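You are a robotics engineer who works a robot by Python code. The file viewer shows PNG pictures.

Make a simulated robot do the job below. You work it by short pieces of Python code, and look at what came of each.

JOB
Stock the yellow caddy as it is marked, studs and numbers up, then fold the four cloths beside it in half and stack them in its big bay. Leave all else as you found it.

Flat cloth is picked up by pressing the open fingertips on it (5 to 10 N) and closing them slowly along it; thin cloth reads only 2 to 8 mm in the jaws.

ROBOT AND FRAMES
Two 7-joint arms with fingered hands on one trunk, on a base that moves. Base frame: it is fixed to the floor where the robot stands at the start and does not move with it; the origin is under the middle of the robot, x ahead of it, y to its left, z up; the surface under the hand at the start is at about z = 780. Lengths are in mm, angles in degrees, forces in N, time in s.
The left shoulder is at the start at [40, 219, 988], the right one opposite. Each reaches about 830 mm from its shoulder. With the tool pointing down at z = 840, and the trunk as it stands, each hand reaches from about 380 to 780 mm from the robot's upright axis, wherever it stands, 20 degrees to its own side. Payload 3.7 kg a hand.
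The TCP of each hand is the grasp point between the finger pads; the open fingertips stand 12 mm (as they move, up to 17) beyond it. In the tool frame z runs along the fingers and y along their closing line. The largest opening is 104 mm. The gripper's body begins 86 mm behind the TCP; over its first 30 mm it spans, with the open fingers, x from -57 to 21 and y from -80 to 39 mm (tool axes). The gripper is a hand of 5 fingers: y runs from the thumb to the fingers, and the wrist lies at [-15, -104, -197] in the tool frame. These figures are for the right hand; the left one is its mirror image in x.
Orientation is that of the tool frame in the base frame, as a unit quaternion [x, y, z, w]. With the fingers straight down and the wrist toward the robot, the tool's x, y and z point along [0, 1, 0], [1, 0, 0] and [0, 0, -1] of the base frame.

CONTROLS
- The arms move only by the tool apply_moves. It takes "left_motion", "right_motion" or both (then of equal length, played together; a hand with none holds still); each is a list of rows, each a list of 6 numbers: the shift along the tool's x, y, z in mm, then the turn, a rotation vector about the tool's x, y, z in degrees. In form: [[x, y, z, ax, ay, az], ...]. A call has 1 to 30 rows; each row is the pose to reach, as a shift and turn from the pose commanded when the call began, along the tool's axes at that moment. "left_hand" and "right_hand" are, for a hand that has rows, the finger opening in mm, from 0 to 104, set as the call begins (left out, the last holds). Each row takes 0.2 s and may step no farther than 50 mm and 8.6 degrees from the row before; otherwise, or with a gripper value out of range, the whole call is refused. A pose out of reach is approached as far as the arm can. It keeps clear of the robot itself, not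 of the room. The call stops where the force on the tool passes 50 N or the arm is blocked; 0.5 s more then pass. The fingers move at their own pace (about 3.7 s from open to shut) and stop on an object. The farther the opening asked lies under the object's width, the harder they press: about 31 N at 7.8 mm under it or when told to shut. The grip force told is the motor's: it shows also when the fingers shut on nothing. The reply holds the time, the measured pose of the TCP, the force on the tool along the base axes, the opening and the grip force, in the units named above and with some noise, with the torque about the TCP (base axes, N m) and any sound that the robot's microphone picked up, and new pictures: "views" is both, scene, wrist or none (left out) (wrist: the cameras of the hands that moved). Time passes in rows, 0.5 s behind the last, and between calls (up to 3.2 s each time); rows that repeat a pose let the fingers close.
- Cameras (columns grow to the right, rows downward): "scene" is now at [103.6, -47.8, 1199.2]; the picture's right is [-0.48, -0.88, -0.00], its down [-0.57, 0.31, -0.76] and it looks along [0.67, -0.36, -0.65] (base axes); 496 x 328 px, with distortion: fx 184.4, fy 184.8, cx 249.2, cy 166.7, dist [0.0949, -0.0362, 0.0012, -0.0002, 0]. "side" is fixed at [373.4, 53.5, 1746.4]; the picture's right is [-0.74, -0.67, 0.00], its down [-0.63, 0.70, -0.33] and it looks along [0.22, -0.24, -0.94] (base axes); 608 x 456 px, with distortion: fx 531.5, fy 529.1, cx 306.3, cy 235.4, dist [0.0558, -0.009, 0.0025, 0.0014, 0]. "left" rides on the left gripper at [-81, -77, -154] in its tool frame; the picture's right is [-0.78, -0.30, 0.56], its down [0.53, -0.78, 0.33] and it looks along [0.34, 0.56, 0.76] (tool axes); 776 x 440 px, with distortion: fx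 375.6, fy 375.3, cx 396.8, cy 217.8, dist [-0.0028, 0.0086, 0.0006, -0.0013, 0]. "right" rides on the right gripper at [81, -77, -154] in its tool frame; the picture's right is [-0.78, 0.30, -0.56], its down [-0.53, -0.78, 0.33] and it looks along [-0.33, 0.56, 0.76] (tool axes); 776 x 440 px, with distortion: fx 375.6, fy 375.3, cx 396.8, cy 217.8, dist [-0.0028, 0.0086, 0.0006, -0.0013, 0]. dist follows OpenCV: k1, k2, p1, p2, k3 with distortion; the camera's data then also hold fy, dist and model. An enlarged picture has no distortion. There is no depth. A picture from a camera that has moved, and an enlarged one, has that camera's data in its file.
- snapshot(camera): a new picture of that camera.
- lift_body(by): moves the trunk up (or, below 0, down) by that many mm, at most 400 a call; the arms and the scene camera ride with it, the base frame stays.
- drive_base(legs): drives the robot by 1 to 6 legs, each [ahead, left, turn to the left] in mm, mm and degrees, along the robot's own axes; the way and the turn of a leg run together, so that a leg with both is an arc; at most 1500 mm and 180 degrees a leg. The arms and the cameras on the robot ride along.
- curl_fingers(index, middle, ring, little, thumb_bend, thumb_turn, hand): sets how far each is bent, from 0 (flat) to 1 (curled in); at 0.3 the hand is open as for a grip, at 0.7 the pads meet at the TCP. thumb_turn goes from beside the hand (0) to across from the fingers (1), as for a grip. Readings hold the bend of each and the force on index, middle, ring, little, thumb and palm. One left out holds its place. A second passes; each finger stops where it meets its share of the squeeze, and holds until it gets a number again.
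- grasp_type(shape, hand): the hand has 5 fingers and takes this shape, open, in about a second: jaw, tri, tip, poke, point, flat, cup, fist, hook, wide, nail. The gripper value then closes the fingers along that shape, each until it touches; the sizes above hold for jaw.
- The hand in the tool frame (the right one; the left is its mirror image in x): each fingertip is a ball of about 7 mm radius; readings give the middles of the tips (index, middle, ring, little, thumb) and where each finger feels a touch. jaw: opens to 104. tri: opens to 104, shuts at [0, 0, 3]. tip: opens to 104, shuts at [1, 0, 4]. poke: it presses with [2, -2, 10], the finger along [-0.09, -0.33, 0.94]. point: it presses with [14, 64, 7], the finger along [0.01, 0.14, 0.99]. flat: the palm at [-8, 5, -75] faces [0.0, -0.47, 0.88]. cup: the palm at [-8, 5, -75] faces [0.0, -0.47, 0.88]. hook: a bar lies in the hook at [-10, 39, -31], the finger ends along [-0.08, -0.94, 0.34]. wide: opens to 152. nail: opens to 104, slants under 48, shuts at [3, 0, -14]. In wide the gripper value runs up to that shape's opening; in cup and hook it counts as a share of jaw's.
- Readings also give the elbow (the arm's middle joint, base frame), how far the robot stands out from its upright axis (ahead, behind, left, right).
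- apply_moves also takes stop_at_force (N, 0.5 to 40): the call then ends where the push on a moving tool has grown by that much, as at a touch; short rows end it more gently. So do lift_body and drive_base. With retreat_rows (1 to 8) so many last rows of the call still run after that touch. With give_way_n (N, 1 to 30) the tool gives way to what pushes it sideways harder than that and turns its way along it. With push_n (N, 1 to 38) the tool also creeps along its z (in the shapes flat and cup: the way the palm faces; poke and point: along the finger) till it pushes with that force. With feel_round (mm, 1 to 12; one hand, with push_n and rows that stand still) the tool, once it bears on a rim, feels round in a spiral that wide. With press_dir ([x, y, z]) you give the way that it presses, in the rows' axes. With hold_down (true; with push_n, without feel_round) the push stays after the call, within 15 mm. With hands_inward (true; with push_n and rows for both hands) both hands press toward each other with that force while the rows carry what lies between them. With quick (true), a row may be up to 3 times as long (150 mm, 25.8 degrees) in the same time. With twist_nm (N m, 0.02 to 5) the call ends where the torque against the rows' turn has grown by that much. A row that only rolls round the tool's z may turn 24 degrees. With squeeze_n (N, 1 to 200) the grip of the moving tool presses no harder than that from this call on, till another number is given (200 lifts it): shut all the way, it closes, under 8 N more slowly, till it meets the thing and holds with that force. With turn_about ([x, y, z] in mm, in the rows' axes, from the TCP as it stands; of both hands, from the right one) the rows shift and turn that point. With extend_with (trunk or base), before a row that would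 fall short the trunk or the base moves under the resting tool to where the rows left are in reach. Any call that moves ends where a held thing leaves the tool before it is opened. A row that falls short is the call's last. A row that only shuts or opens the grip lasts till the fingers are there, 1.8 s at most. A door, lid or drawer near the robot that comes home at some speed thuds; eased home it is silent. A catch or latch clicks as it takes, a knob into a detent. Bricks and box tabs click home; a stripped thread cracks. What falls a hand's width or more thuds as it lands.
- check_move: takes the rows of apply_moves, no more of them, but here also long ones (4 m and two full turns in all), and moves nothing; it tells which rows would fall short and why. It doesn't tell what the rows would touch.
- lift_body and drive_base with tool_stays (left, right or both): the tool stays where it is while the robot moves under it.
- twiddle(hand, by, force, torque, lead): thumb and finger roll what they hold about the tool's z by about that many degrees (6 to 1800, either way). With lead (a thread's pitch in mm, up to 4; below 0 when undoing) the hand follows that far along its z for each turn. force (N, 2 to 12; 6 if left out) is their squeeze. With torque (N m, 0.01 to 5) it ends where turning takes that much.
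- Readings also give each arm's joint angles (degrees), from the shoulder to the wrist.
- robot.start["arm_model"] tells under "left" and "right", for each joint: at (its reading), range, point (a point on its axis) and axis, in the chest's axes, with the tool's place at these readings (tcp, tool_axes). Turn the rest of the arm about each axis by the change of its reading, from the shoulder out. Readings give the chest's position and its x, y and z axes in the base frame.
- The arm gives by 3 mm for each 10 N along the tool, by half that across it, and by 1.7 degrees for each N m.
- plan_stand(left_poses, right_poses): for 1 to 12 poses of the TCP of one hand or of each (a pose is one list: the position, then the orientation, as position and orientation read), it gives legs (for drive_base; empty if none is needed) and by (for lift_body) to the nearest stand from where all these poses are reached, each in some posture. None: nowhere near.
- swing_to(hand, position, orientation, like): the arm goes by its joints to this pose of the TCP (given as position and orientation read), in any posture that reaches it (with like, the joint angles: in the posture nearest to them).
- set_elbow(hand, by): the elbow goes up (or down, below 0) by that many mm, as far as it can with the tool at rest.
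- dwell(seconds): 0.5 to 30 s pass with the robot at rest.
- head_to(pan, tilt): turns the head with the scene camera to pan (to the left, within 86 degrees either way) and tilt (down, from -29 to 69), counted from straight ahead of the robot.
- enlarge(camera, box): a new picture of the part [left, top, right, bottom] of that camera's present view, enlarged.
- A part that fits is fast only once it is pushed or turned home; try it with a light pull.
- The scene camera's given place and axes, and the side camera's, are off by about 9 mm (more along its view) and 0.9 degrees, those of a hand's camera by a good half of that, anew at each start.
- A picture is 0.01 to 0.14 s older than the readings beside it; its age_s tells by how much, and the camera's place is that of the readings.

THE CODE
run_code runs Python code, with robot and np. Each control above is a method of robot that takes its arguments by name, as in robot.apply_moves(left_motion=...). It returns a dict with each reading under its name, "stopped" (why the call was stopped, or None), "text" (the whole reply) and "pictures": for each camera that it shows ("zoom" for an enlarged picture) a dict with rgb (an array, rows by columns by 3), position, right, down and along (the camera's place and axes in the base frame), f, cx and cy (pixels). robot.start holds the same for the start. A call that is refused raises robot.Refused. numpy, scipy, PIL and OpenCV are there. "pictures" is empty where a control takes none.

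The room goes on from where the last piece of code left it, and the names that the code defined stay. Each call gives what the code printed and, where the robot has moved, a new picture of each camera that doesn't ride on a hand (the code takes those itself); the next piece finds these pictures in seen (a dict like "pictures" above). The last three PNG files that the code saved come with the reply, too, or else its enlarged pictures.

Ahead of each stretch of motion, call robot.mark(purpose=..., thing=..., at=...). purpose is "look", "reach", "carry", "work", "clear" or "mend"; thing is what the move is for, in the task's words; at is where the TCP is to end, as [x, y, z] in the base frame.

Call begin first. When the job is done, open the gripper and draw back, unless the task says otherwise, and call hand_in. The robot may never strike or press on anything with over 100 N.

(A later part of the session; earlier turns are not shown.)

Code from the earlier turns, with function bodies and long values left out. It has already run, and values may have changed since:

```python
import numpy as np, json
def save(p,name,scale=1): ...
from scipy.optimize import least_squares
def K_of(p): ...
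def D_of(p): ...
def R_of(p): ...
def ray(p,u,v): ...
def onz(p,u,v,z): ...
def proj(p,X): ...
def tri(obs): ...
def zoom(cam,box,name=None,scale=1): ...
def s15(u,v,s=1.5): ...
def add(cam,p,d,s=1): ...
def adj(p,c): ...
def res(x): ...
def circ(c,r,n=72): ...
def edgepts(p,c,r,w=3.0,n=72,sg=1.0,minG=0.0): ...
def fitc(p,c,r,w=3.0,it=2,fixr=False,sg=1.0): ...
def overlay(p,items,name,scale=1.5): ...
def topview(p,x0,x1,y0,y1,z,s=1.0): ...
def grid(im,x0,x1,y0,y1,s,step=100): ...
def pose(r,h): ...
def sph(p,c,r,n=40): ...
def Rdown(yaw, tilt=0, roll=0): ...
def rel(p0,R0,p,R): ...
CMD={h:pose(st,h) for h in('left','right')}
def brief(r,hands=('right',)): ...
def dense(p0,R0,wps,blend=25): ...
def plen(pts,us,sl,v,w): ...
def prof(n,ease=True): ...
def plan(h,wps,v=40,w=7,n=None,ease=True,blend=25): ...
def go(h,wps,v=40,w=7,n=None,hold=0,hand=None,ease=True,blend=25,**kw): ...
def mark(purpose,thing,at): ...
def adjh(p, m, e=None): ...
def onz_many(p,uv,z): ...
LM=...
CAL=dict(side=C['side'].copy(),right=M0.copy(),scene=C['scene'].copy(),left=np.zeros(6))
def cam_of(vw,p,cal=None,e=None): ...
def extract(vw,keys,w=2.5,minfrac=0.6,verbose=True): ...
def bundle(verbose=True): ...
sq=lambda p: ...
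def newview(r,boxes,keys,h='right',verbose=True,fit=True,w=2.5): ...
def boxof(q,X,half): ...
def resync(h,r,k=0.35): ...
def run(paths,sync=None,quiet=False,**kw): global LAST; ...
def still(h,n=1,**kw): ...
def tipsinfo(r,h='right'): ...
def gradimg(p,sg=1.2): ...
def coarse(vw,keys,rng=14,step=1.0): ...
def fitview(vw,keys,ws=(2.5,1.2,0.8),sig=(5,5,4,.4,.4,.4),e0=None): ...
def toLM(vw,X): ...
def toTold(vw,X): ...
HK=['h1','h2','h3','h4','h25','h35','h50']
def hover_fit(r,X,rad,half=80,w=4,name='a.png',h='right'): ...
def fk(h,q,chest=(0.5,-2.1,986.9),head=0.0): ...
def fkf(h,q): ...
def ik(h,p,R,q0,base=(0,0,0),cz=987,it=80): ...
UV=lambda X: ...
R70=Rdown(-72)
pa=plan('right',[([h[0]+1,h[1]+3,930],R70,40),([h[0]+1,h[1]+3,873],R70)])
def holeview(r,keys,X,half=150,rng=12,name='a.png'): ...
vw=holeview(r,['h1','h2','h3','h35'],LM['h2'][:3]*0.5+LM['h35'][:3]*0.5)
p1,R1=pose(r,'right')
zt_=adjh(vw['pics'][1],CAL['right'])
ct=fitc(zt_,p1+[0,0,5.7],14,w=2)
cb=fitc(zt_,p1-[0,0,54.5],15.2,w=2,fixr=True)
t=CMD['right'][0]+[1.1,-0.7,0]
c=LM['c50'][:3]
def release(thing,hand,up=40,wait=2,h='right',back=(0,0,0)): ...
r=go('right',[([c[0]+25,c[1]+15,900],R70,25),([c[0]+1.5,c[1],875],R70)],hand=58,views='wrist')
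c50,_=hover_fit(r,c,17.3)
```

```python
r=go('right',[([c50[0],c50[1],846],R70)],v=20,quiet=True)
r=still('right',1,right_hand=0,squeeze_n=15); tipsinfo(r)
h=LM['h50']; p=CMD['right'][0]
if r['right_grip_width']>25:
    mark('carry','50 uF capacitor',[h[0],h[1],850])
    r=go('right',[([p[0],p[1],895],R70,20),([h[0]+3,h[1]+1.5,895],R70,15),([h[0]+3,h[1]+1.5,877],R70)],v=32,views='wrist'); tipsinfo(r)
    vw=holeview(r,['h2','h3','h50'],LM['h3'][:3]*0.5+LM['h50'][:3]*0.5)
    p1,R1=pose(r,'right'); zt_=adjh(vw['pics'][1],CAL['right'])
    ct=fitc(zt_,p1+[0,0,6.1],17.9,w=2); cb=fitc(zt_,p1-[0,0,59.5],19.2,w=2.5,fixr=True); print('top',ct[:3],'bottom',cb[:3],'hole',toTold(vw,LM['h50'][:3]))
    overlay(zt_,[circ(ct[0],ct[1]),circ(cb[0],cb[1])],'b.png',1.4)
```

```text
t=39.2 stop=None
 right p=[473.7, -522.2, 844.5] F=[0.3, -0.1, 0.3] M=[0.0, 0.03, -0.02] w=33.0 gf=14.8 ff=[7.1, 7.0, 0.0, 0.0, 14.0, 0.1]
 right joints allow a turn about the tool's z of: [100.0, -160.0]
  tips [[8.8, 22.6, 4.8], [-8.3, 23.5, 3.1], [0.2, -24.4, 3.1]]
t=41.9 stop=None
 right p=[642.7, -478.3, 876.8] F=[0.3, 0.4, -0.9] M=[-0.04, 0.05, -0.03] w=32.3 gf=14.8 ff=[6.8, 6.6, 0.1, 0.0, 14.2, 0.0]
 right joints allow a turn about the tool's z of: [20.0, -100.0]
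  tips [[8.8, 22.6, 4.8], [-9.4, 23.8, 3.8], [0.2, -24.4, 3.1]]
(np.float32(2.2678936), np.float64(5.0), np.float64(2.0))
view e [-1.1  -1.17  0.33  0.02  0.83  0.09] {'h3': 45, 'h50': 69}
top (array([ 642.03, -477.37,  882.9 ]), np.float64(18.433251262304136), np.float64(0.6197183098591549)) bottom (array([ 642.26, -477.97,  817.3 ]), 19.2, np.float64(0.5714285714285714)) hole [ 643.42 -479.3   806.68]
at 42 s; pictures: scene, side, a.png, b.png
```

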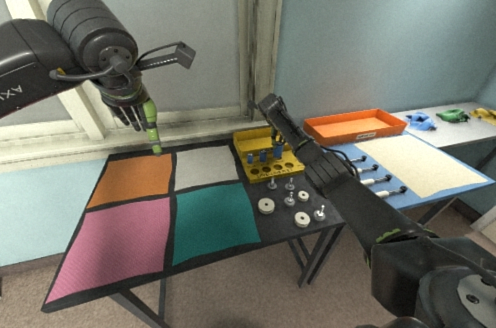

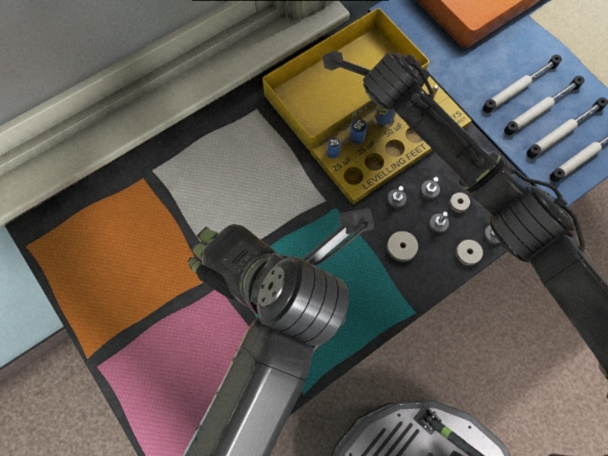

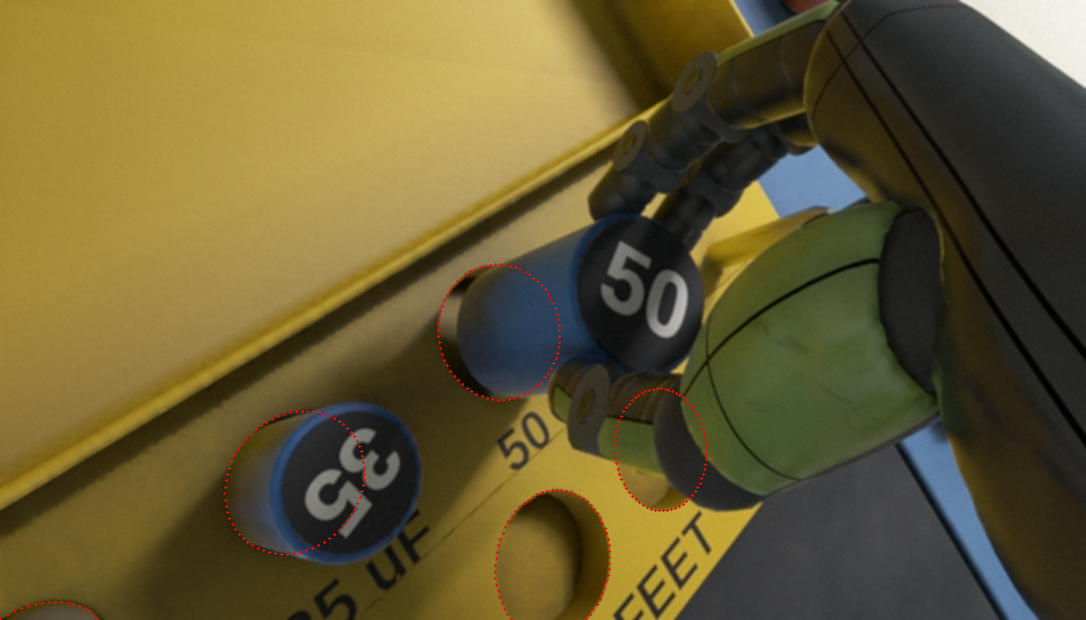

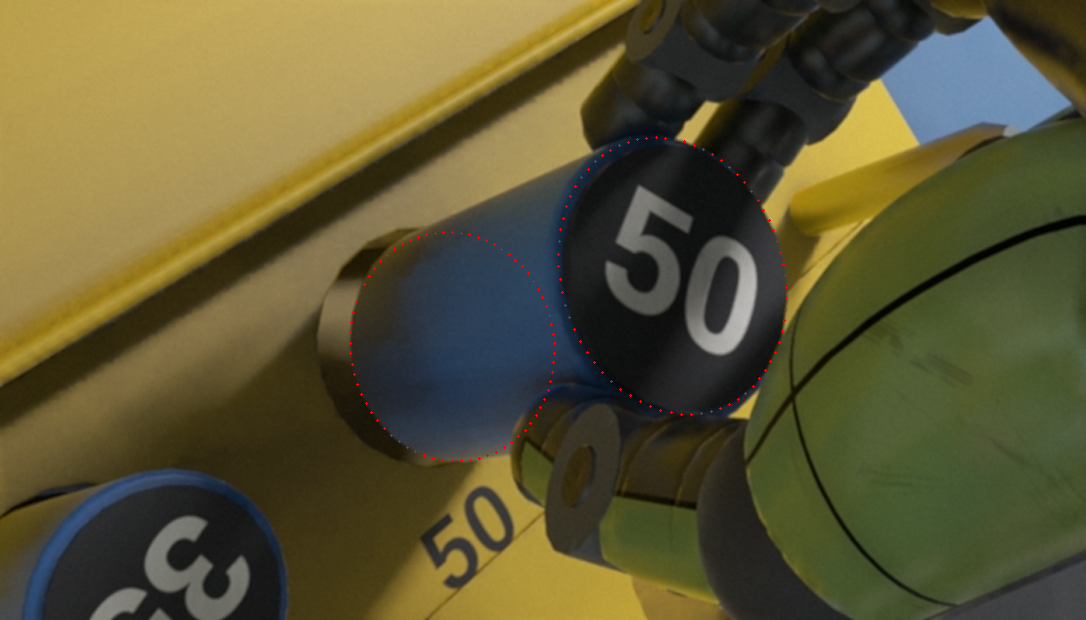

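```python
t=CMD['right'][0]+[0.9,-1.6,0]
r=go('right',[([t[0],t[1],872],R70,2),([t[0],t[1],843],R70)],v=6,stop_at_force=5); print(r['right_touch'])
if r['right_position'][2]<852:
    r=release('50 uF capacitor',47,up=42)
    c=LM['fA'][:3]; RF=Rdown(-30)
    mark('reach','levelling foot',[c[0],c[1],826])
    r=go('right',[([c[0]+15,c[1]-10,885],RF,20),([c[0]+2.5,c[1]+1,862],RF)],hand=30,views='wrist'); print(r['right_joint angles']); tipsinfo(r)
    q=adjh(r['pictures']['right'],CAL['right']); zz=zoom('right',boxof(q,c-[0,0,15],85)); z=adjh(zz,CAL['right'])
    overlay(z,[circ(c+[2.5,1,0],4,24),circ([c[0]+2.5,c[1]+1,795],18)],'a.png',1.5)
```

```text
t=44.2 stop=stopped in row 8 (right hand): the force on the tool changed by as much as was asked; the commanded pose now lies on the row's line, as far along as the tool got
 right p=[643.1, -480.5, 850.0] F=[0.3, 0.1, 1.3] M=[0.0, 0.04, -0.02] w=31.7 gf=14.8 ff=[7.2, 7.4, 0.1, 0.1, 14.4, 0.0]
 right joints allow a turn about the tool's z of: [10.0, -90.0] | stopped in row 8 (right hand): the force on the tool changed by as much as was asked; the commanded pose now lies on the row's line, as far along as the tool got
[[6.9, 18.3, 3.3], [-6.5, 18.9, 4.0], None, None, [0.0, -20.1, 3.4]]
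t=46.4 stop=None
 right p=[643.3, -480.5, 891.5] F=[0.1, 0.1, 0.0] M=[-0.01, 0.0, -0.01] w=47.5 gf=0.1 ff=[0.1, 0.0, 0.0, 0.0, 0.1, 0.0]
 right joints allow a turn about the tool's z of: [10.0, -100.0]
t=49.4 stop=None
 right p=[515.6, -367.9, 861.9] F=[0.3, 0.2, 0.1] M=[-0.02, 0.04, -0.02] w=29.7 gf=0.0 ff=[0.1, 0.0, 0.0, 0.0, 0.0, 0.2]
 right joints allow a turn about the tool's z of: [130.0, -200.0]
[33.4, 47.5, -21.9, 106.9, 27.9, -94.7, 51.8]
  tips [[7.6, 22.1, 3.5], [-7.5, 21.5, 4.0], [-0.3, -22.6, 3.7]]
at 49 s; pictures: scene, side, a.png
```

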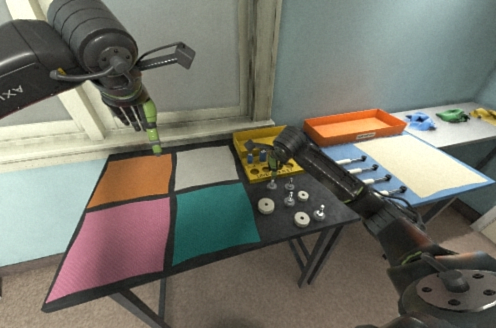

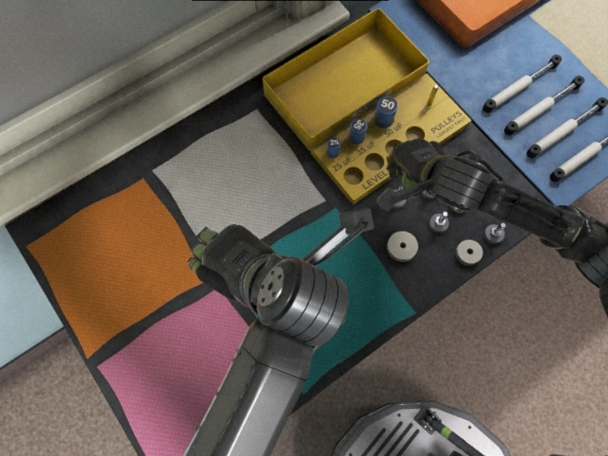

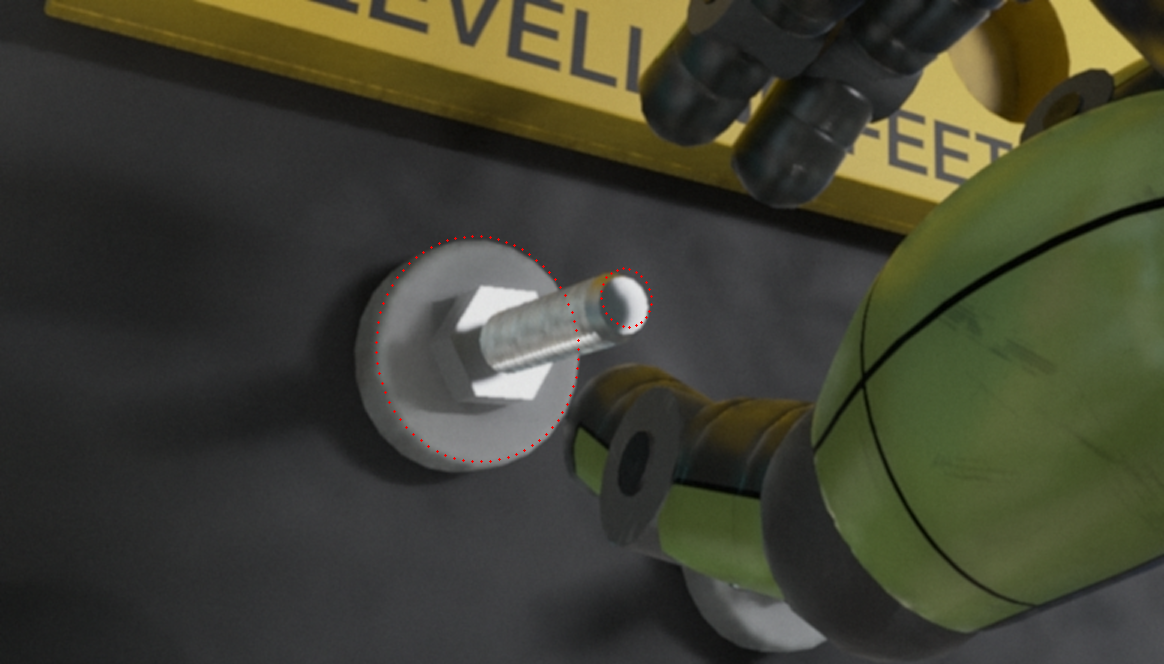

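```python
c=onz(z,*s15(624,305),840.7); print(c)
r=go('right',[([c[0],c[1],831],RF)],v=20,quiet=True)
r=still('right',1,right_hand=0,squeeze_n=12); tipsinfo(r); print(r['right_touch'])
zg=adjh(zoom('right',[270,220,480,380]),CAL['right'])
overlay(zg,[circ(c,4,24),circ([c[0],c[1],795],18),circ([c[0],c[1],786.5],18)],'a.png',1.5)
```

```text
[ 513.73 -367.71  840.7 ]
t=52.5 stop=None
 right p=[512.9, -368.2, 831.4] F=[0.0, 0.5, 0.2] M=[-0.05, 0.02, -0.03] w=1.0 gf=8.7 ff=[3.8, 6.1, 0.1, 0.0, 5.8, 0.0]
 right joints allow a turn about the tool's z of: [40.0, -200.0]
  tips [[7.6, 2.4, 3.7], [-8.2, 8.0, 4.6], [0.5, -8.5, 2.1]]
[[4.5, 3.4, 2.9], [-4.6, 4.9, 3.9], None, None, [0.1, -2.2, 3.1]]
at 53 s; pictures: scene, side, a.png
```

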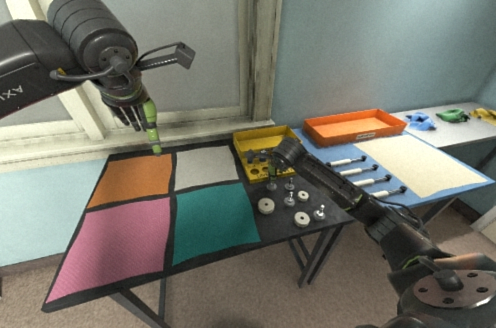

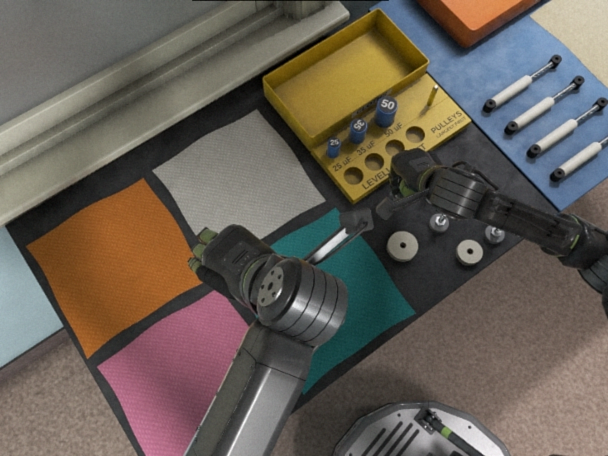

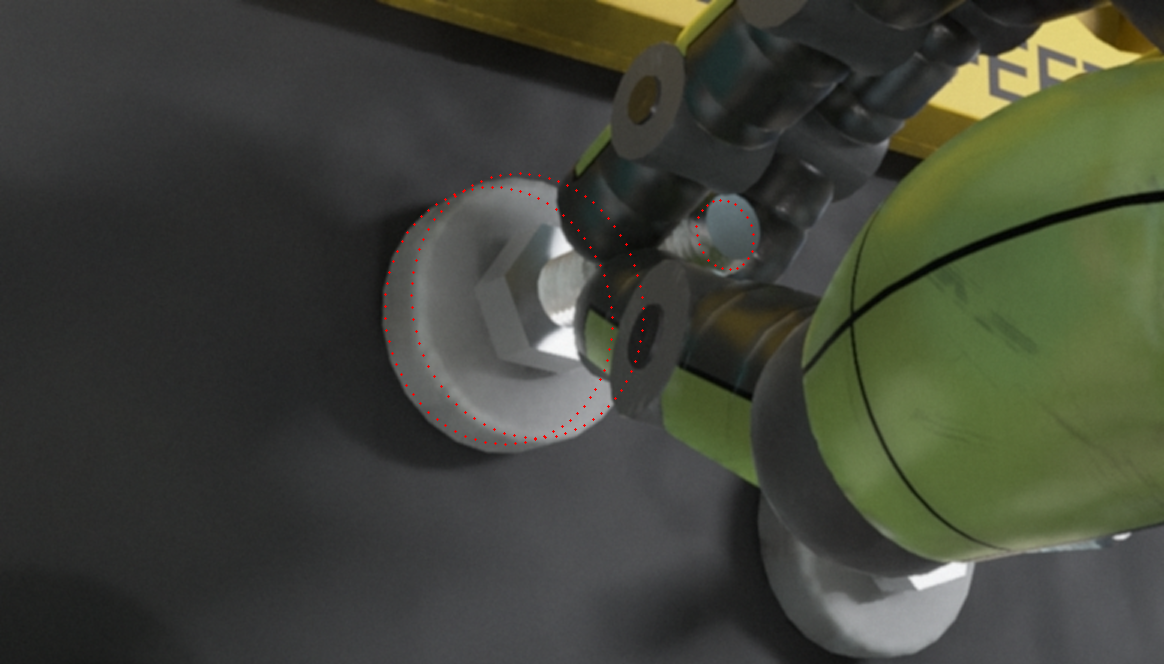

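```python
def carry_foot(hk,off,zc=874,zh=861):
    h=LM[hk]; p=CMD['right'][0]; mark('carry','levelling foot',[h[0],h[1],836])
    r=go('right',[([p[0],p[1],zc],RF,18),([h[0]+off[0],h[1]+off[1],zc],RF,12),([h[0]+off[0],h[1]+off[1],zh],RF)],v=30,views='wrist'); tipsinfo(r); return r
def foot_fit(r,vw,dz,name='b.png'):
    p1,R1=pose(r,'right'); zt_=adjh(vw['pics'][1],CAL['right'])
    cb=fitc(zt_,p1-[0,0,dz-1],18,w=3,fixr=True)
    overlay(zt_,[circ(cb[0],18),circ(cb[0]+[0,0,8],18,36),circ(cb[0]+[0,0,53.2],4,24)],name,1.5); print('bottom',cb[:3]); return cb[0]
r=carry_foot('h1',(2,1.5))
vw=holeview(r,['h1','h2'],LM['h1'][:3]); cb=foot_fit(r,vw,45); print('hole',toTold(vw,LM['h1'][:3]))
```

```text
t=54.2 stop=stopped in row 7 (right hand): the held thing left the tool; the commanded pose is now the measured one
 right p=[604.7, -341.3, 863.6] F=[-0.1, 0.1, 0.4] M=[0.0, 0.0, 0.0] w=0.0 gf=12.4 ff=[0.1, 0.1, 0.0, 0.0, 0.1, 0.1]
 right joints allow a turn about the tool's z of: [90.0, -110.0] | stopped in row 7 (right hand): the held thing left the tool; the commanded pose is now the measured one
  tips [[7.4, 1.9, 3.0], [-9.5, 2.7, 2.7], [-1.2, -1.6, 0.6]]
(np.float32(3.0981572), np.float64(2.0), np.float64(2.0))
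view e [-0.74 -2.15  2.39  0.19  0.85  0.69] {'h1': 104, 'h2': 46}
bottom (array([ 603.94, -338.55,  819.6 ]), 18, np.float64(0.36363636363636365))
hole [ 604.89 -342.23  806.12]
at 54 s; pictures: scene, side, a.png, b.png
```

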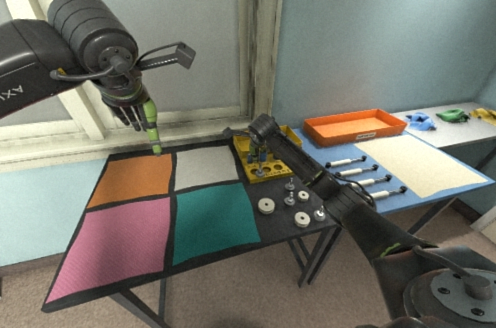

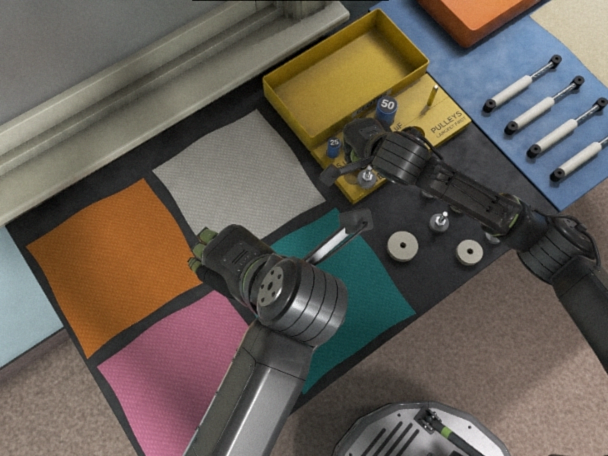

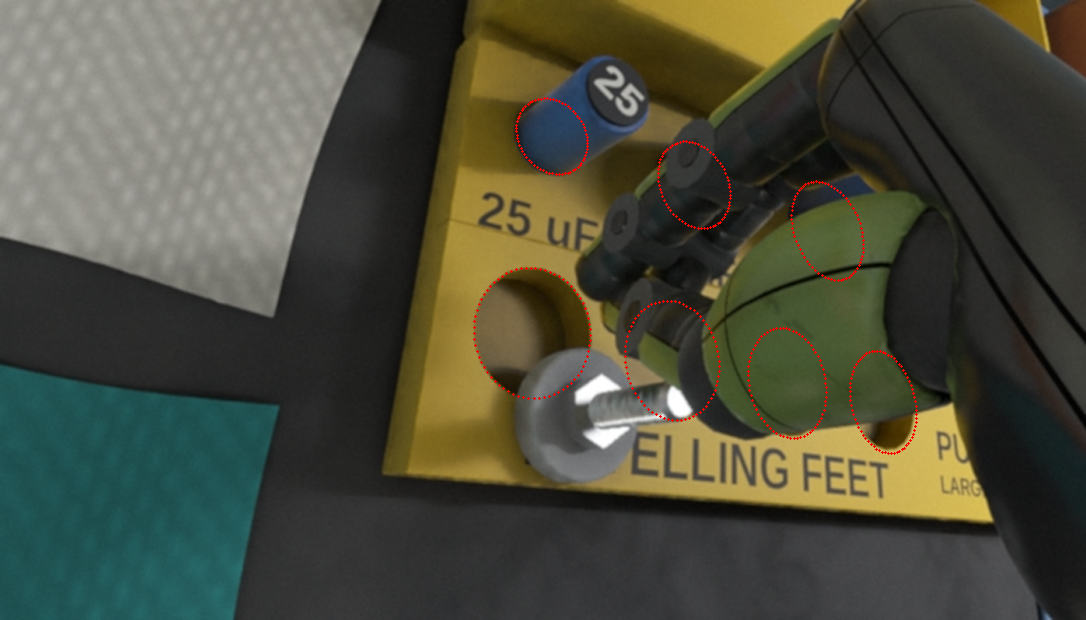

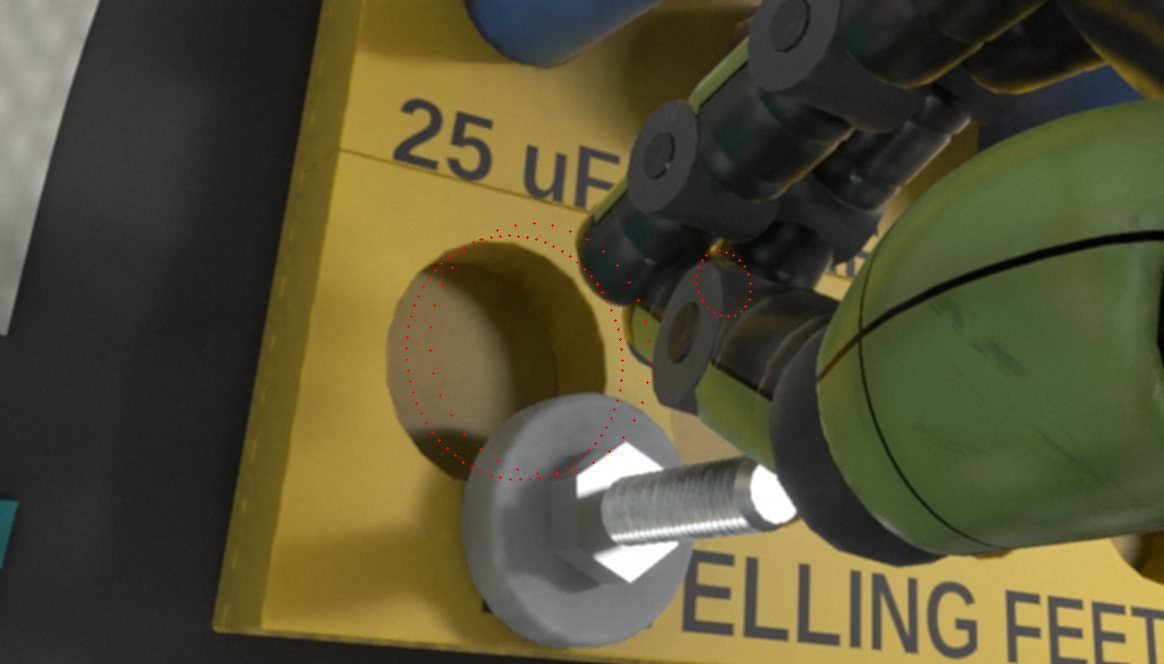

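```python
zt_=adjh(vw['pics'][1],CAL['right']); cb=fitc(zt_,onz(zt_,*s15(578,520),811),18,w=3,fixr=True); print(cb[:3]); cs=onz(zt_,*s15(772,493),860.3); print(cs)
mark('mend','levelling foot',[cs[0],cs[1],848])
p=CMD['right'][0]
r=go('right',[(p+[2,-1,22],RF,6),([cs[0],cs[1],890],RF)],v=15)
r=robot.grasp_type(shape='tip',hand='right'); print(r['right_fingertips'],r['right_grip_width'])
r=go('right',[([cs[0],cs[1],882],RF)],hand=28,hold=3,views='wrist'); print(r['right_fingertips'])
q=adjh(r['pictures']['right'],CAL['right']); zz=zoom('right',boxof(q,cs-[0,0,15],85)); z=adjh(zz,CAL['right'])
p1,R1=pose(r,'right'); tips=p1+R1.apply(r['right_fingertips'])
overlay(z,[circ(cs,4,24),circ([cs[0],cs[1],814.6],18)]+[sph(z,tips[i],7) for i in (0,4)],'a.png',1.5)
```

```text
(array([ 579.91, -349.3 ,  811.  ]), 18, np.float64(0.6964285714285714))
[ 579.38 -351.1   860.3 ]
t=55.8 stop=None
 right p=[579.8, -350.8, 890.1] F=[0.2, 0.1, -0.2] M=[-0.01, 0.03, -0.01] w=0.0 gf=2.9 ff=[0.0, 0.0, 0.1, 0.1, 0.0, 0.1]
 right joints allow a turn about the tool's z of: [40.0, -120.0]
[[0.2, 56.1, 2.7], [-8.6, -4.2, -46.8], [-25.2, -5.7, -57.6], [-36.8, -7.2, -63.2], [-1.0, -56.6, 2.4]] 96.0
t=58.3 stop=None
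 right p=[579.2, -351.2, 881.9] F=[-0.1, 0.3, 0.4] M=[-0.04, 0.01, -0.02] w=33.7 gf=0.1 ff=[0.1, 0.0, 0.0, 0.1, 0.0, 0.0]
 right joints allow a turn about the tool's z of: [40.0, -120.0]
[[0.7, 23.8, 4.6], [-9.2, -4.3, -46.9], [-24.9, -7.1, -54.6], [-36.7, -7.7, -62.2], [0.5, -22.8, 2.7]]
at 58 s; pictures: scene, side, a.png
```

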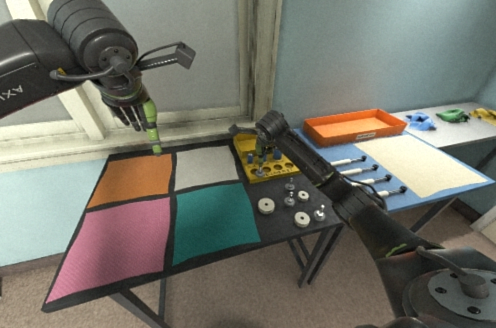

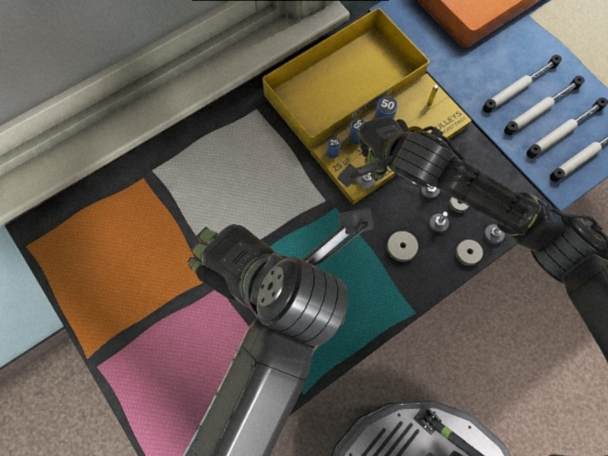

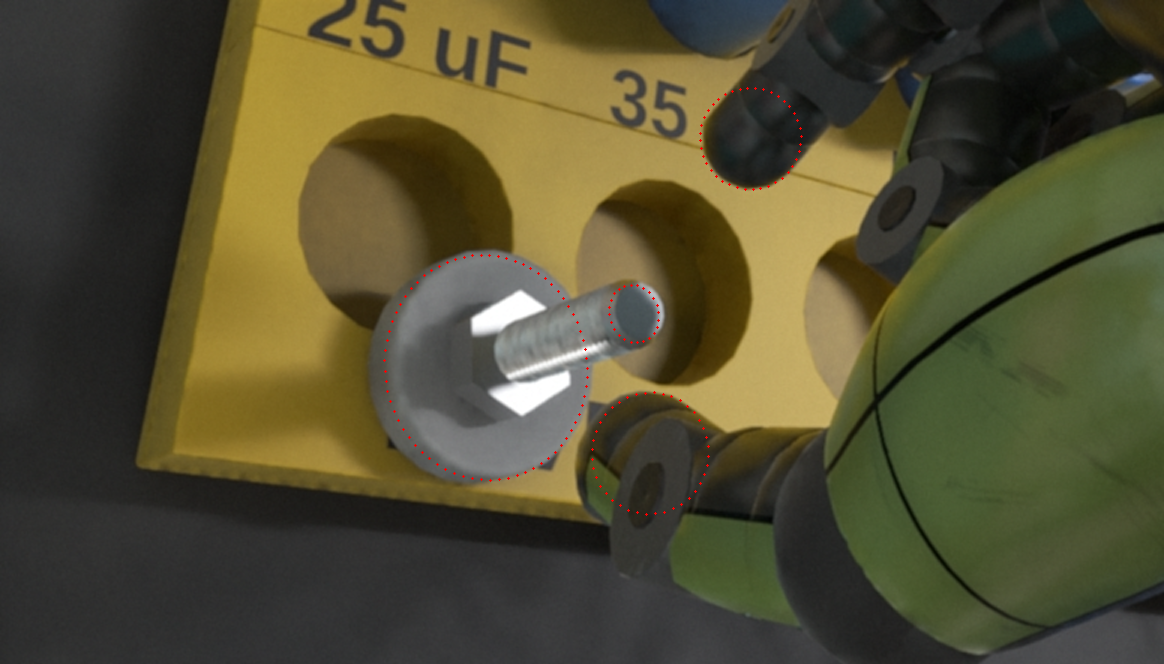

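```python
cs=onz(z,*s15(637,314),860.3); print(cs)
t=cs-RF.apply([0.6,0,0])
r=go('right',[([t[0],t[1],850],RF)],v=20,quiet=True)
r=still('right',1,right_hand=0,squeeze_n=10); tipsinfo(r); print(r['right_touch'])
zg=adjh(zoom('right',[270,220,480,380]),CAL['right'])
overlay(zg,[circ(cs,4,24),circ([cs[0],cs[1],814.6],18),circ([cs[0],cs[1],806.1],18)],'a.png',1.5)
```

```text
[ 579.26 -351.59  860.3 ]
t=61.1 stop=None
 right p=[578.7, -352.5, 849.8] F=[0.1, 0.0, -0.1] M=[0.01, 0.01, -0.01] w=0.0 gf=4.5 ff=[7.2, 0.0, 0.1, 0.1, 7.0, 0.0]
 right joints allow a turn about the tool's z of: [50.0, -120.0]
  tips [[1.4, 3.3, 3.7], [-9.3, -4.3, -52.9], [-1.2, -14.9, 3.2]]
[[-0.1, -1.1, 4.6], None, None, None, [-2.1, -9.7, 3.0]]
at 61 s; pictures: scene, side, a.png
```

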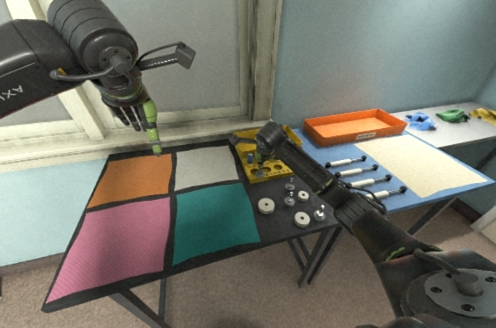

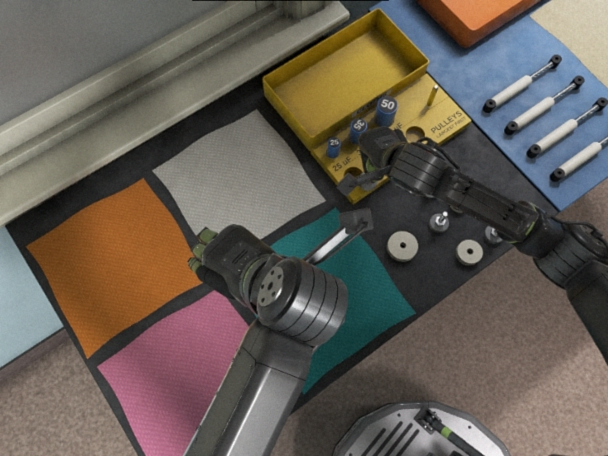

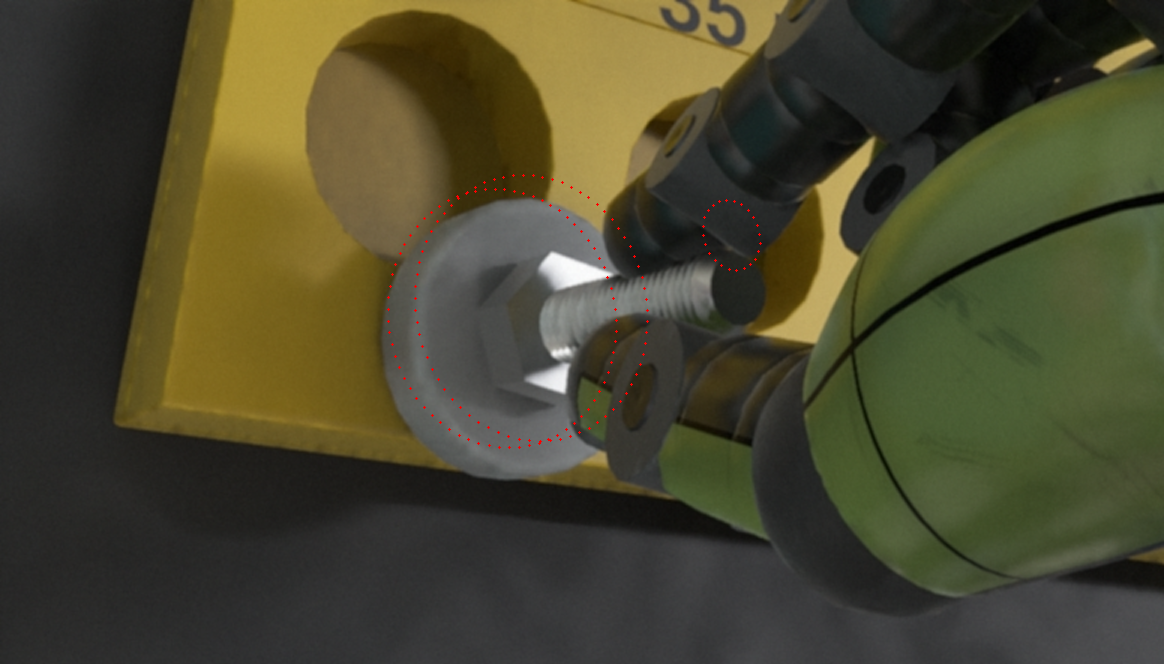

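```python
top=onz(zg,*s15(738,292),861); cb=fitc(zg,onz(zg,*s15(497,340),808),18,w=3,fixr=True); print(top,cb[:3])
p=CMD['right'][0]; hT=np.array([604.9,-342.2,806.1]); off=cb[0]-p
mark('carry','levelling foot',[hT[0]-off[0],hT[1]-off[1],836])
r=go('right',[(p+[0,0,9],RF,4),([hT[0]-off[0],hT[1]-off[1],p[2]+9],RF)],v=12,views='wrist'); tipsinfo(r); print(r['right_touch'])
vw=holeview(r,['h1','h2'],LM['h1'][:3]); cb=foot_fit(r,vw,43.7); print('hole',toTold(vw,LM['h1'][:3]))
```

```text
[ 572.63 -350.83  861.  ] (array([ 575.27, -349.49,  808.  ]), 18, np.float64(0.6140350877192983))
t=62.4 stop=None
 right p=[608.8, -345.1, 858.9] F=[0.0, 0.0, -0.5] M=[0.01, -0.01, 0.0] w=0.0 gf=4.2 ff=[6.3, 0.0, 0.0, 0.1, 6.0, 0.0]
 right joints allow a turn about the tool's z of: [90.0, -100.0]
  tips [[2.4, 4.1, 3.7], [-9.3, -3.5, -56.7], [0.0, -15.2, 2.9]]
[[0.0, 0.0, 4.2], None, None, None, [-1.3, -8.9, 3.3]]
(np.float32(2.7397158), np.float64(2.0), np.float64(2.0))
view e [-0.89  1.7  -3.9  -1.28  0.54  0.16] {'h1': 82, 'h2': 59}
bottom (array([ 606.03, -344.17,  816.2 ]), 18, np.float64(0.48148148148148145))
hole [ 604.84 -340.63  809.49]
at 62 s; pictures: scene, side, a.png, b.png
```

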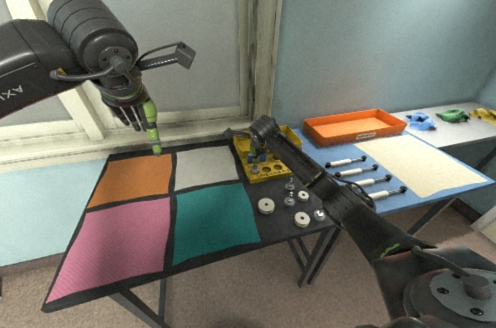

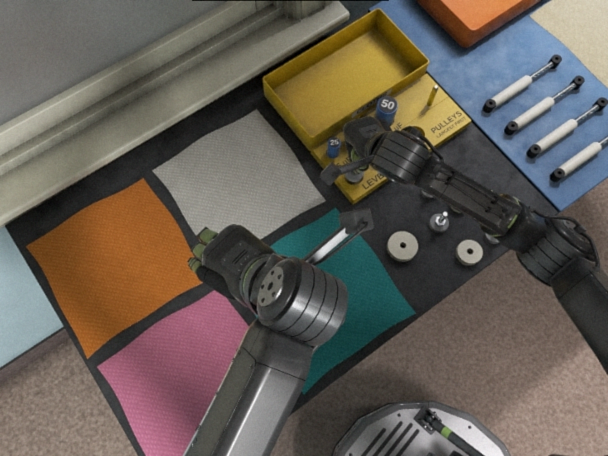

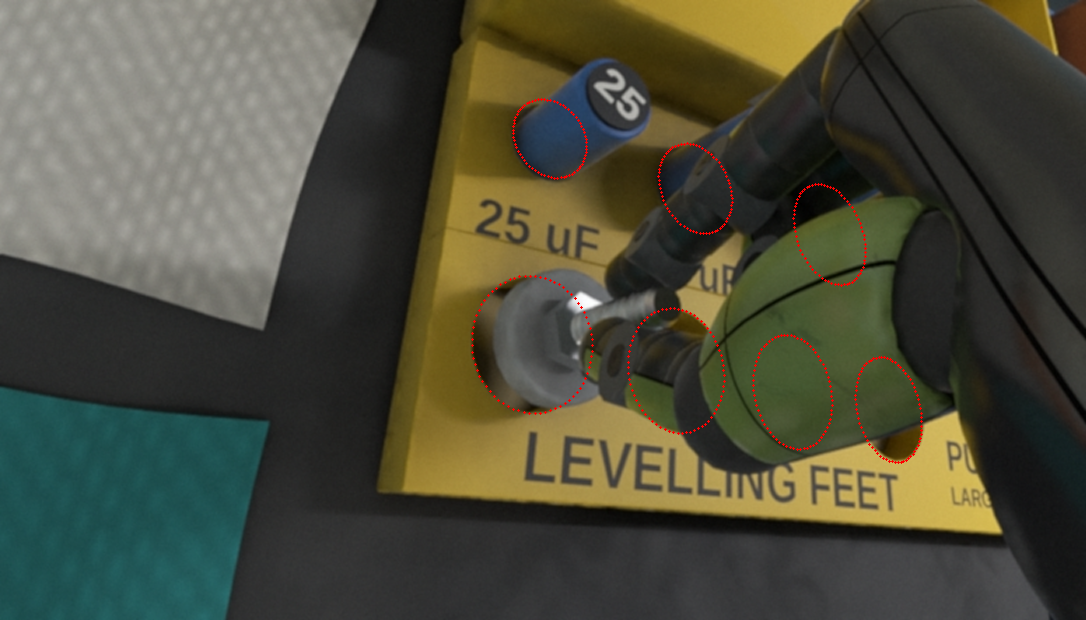

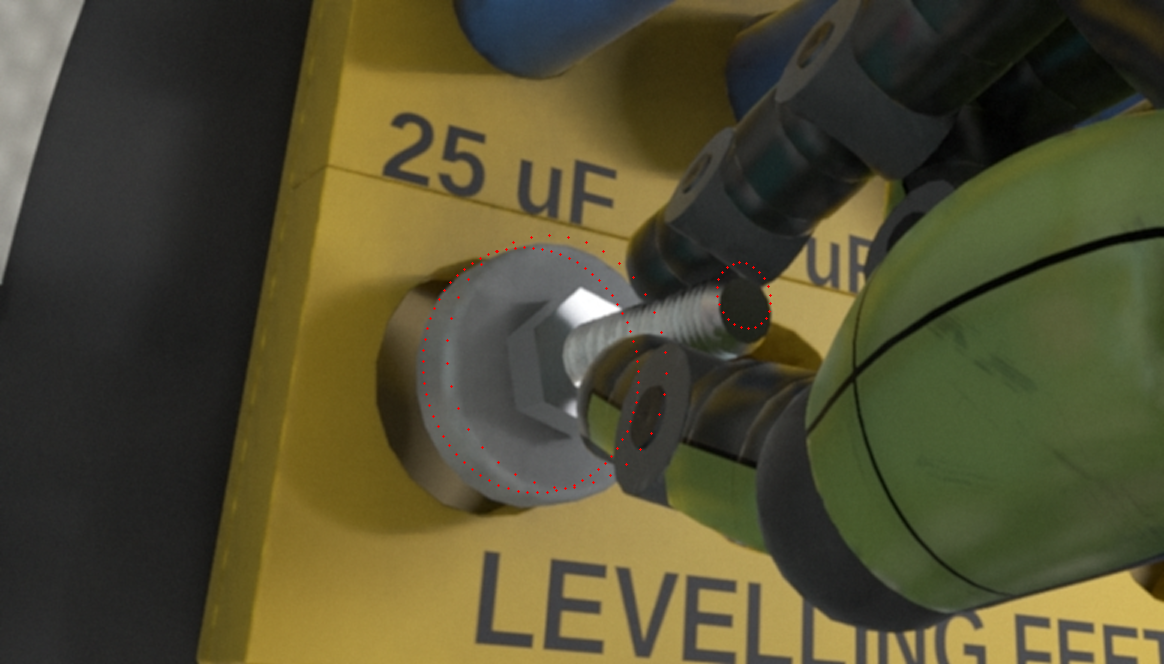

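```python
zs=zoom('side',[325,150,390,200],'a.png',1.6); zsq=sq(zs)
zc2=zoom('scene',[240,152,280,182],'b.png',2)
overlay(zsq,[circ(LM['h1'][:3],19.2)],'a.png',1.6)
```

```text
at 62 s; pictures: b.png, a.png
```

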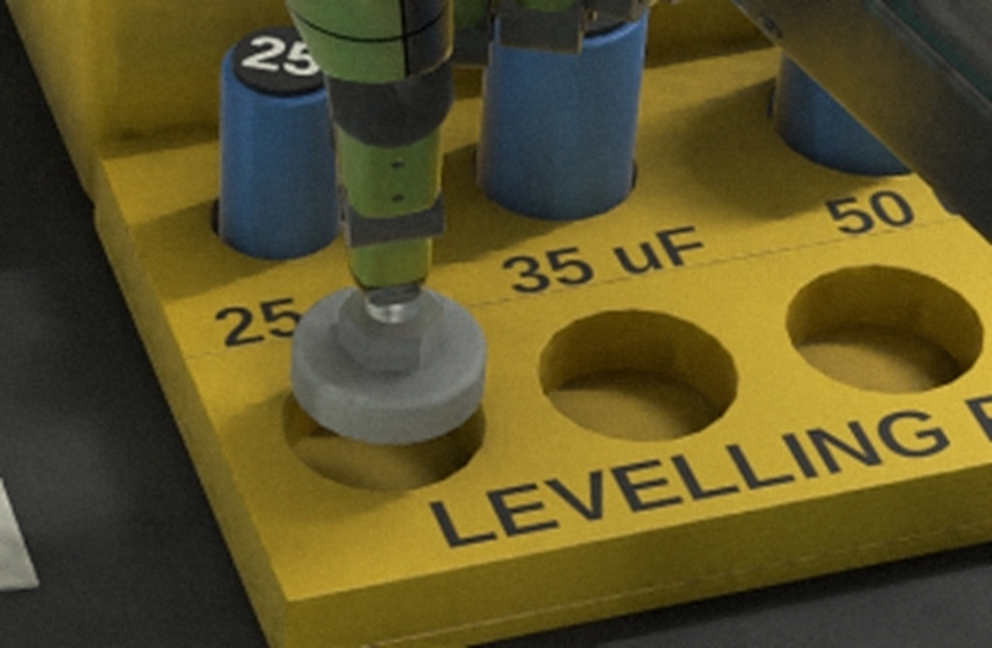

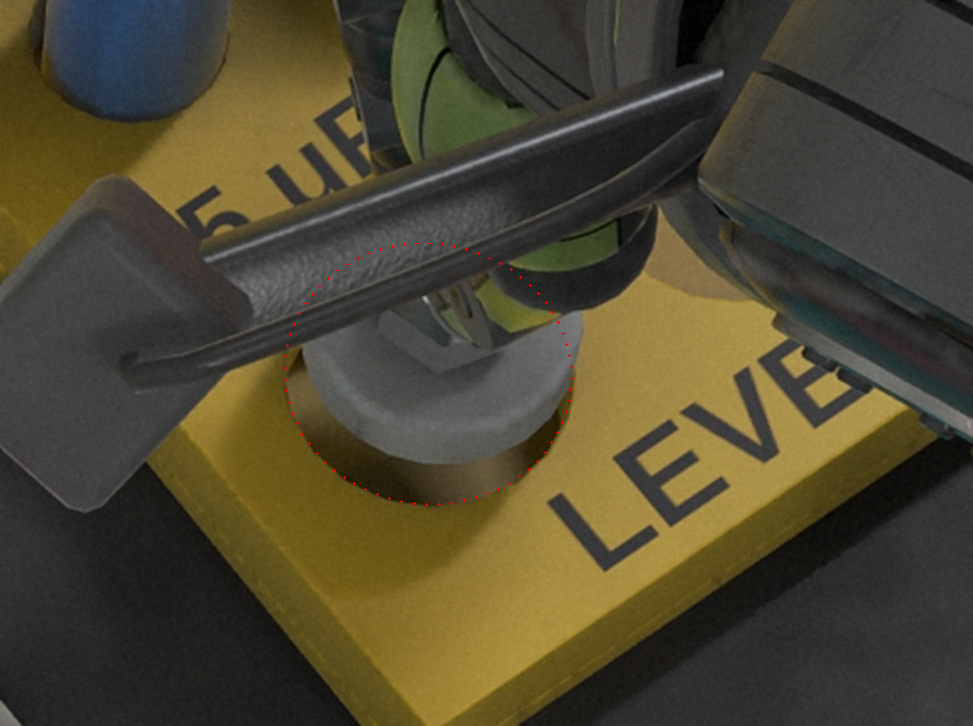

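```python
def regscene(pic,keys,rng=25):
    # register an enlarged head-camera picture on the holes, by a shift in the plate's plane
    vs=dict(cam='right',pics=[pic],e=np.zeros(6)); keep=CAL['right'].copy(); CAL['right']=np.zeros(6)
    try:
        coarse(vs,keys,rng=rng,step=1.5); fitview(vs,keys,sig=(15,15,10,.7,.7,.7)); q=cam_of(vs,pic)
    finally: CAL['right']=keep
    return q,vs['e']
qsc,ESC=regscene(zc2,['h1','h2','h3'])
EF=np.array([-0.74,-2.15,2.39,0.19,0.85,0.69]); vw['e']=EF.copy(); fitview(vw,['h1','h2'],sig=(1,1,.6,.1,.1,.1),e0=EF,ws=(1.5,1,0.8))
qh=cam_of(vw,vw['pics'][1])
arcs=[(zsq,[s15(*a,1.6) for a in((335,418),(380,452),(440,463),(500,452),(545,418))]),(qsc,[s15(*a,2) for a in((305,410),(340,433),(390,444),(440,436),(476,412))]),(qh,[s15(*a) for a in((418,370),(428,430),(468,484),(432,310))])]
def f(x): return np.concatenate([np.linalg.norm(onz_many(q,uv,x[2])[0][:,:2]-x[:2],axis=1)-18 for q,uv in arcs])
s=least_squares(f,LM['h1'][:3]+[0,0,10]); print(s.x,s.x-LM['h1'][:3],s.fun)
print('told',toTold(vw,s.x),toTold(vw,LM['h1'][:3]),CMD['right'][0])
overlay(qsc,[circ(LM[k][:3],19.2) for k in('h1','h2','h3')]+[circ(s.x,18)],'a.png',2)
```

```text
view e [ 15.11  -4.71 -10.76  -0.65   0.53   0.46] {'h1': 42, 'h2': 60, 'h3': 60}
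view e [-0.79 -2.29  1.46  0.15  0.86  0.55] {'h1': 78, 'h2': 57}
[ 601.5  -343.59  819.17] [-0.82 -0.2  11.38] [ 0.39  0.55  0.1   0.07 -0.25 -0.   -0.33 -0.11  0.08  0.4  -0.31 -0.18
 -0.05  0.05]
told [ 604.21 -342.02  818.31] [ 605.21 -341.86  806.94] [ 608.8 -345.1  858.9]
at 62 s; pictures: a.png
```

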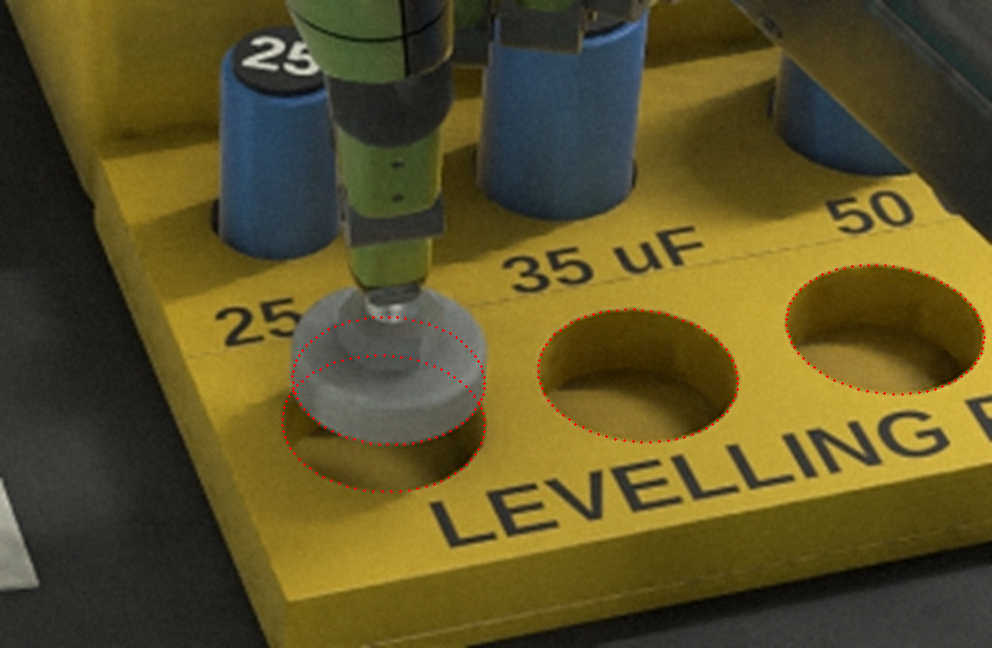

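```python
t=CMD['right'][0]+[0.7,0.2,0]
r=go('right',[([t[0],t[1],854],RF,2),([t[0],t[1],829],RF)],v=6,stop_at_force=3,views='wrist'); print(r['right_touch']); tipsinfo(r)
zoom('right',[220,200,480,400],'a.png',1.2);
```

```text
t=64.6 stop=stopped in row 7 (right hand): the force on the tool changed by as much as was asked; the commanded pose now lies on the row's line, as far along as the tool got
 right p=[609.9, -344.9, 832.7] F=[0.1, 0.1, 0.8] M=[0.01, 0.08, -0.02] w=0.0 gf=5.7 ff=[7.3, 0.1, 0.0, 0.0, 7.2, 0.0]
 right joints allow a turn about the tool's z of: [80.0, -100.0] | stopped in row 7 (right hand): the force on the tool changed by as much as was asked; the commanded pose now lies on the row's line, as far along as the tool got
[[1.2, -0.2, 4.1], None, None, None, [-0.2, -9.7, 3.2]]
  tips [[2.4, 4.1, 3.7], [-8.4, -3.6, -58.2], [0.6, -13.2, 2.0]]
at 65 s; pictures: scene, side, a.png
```

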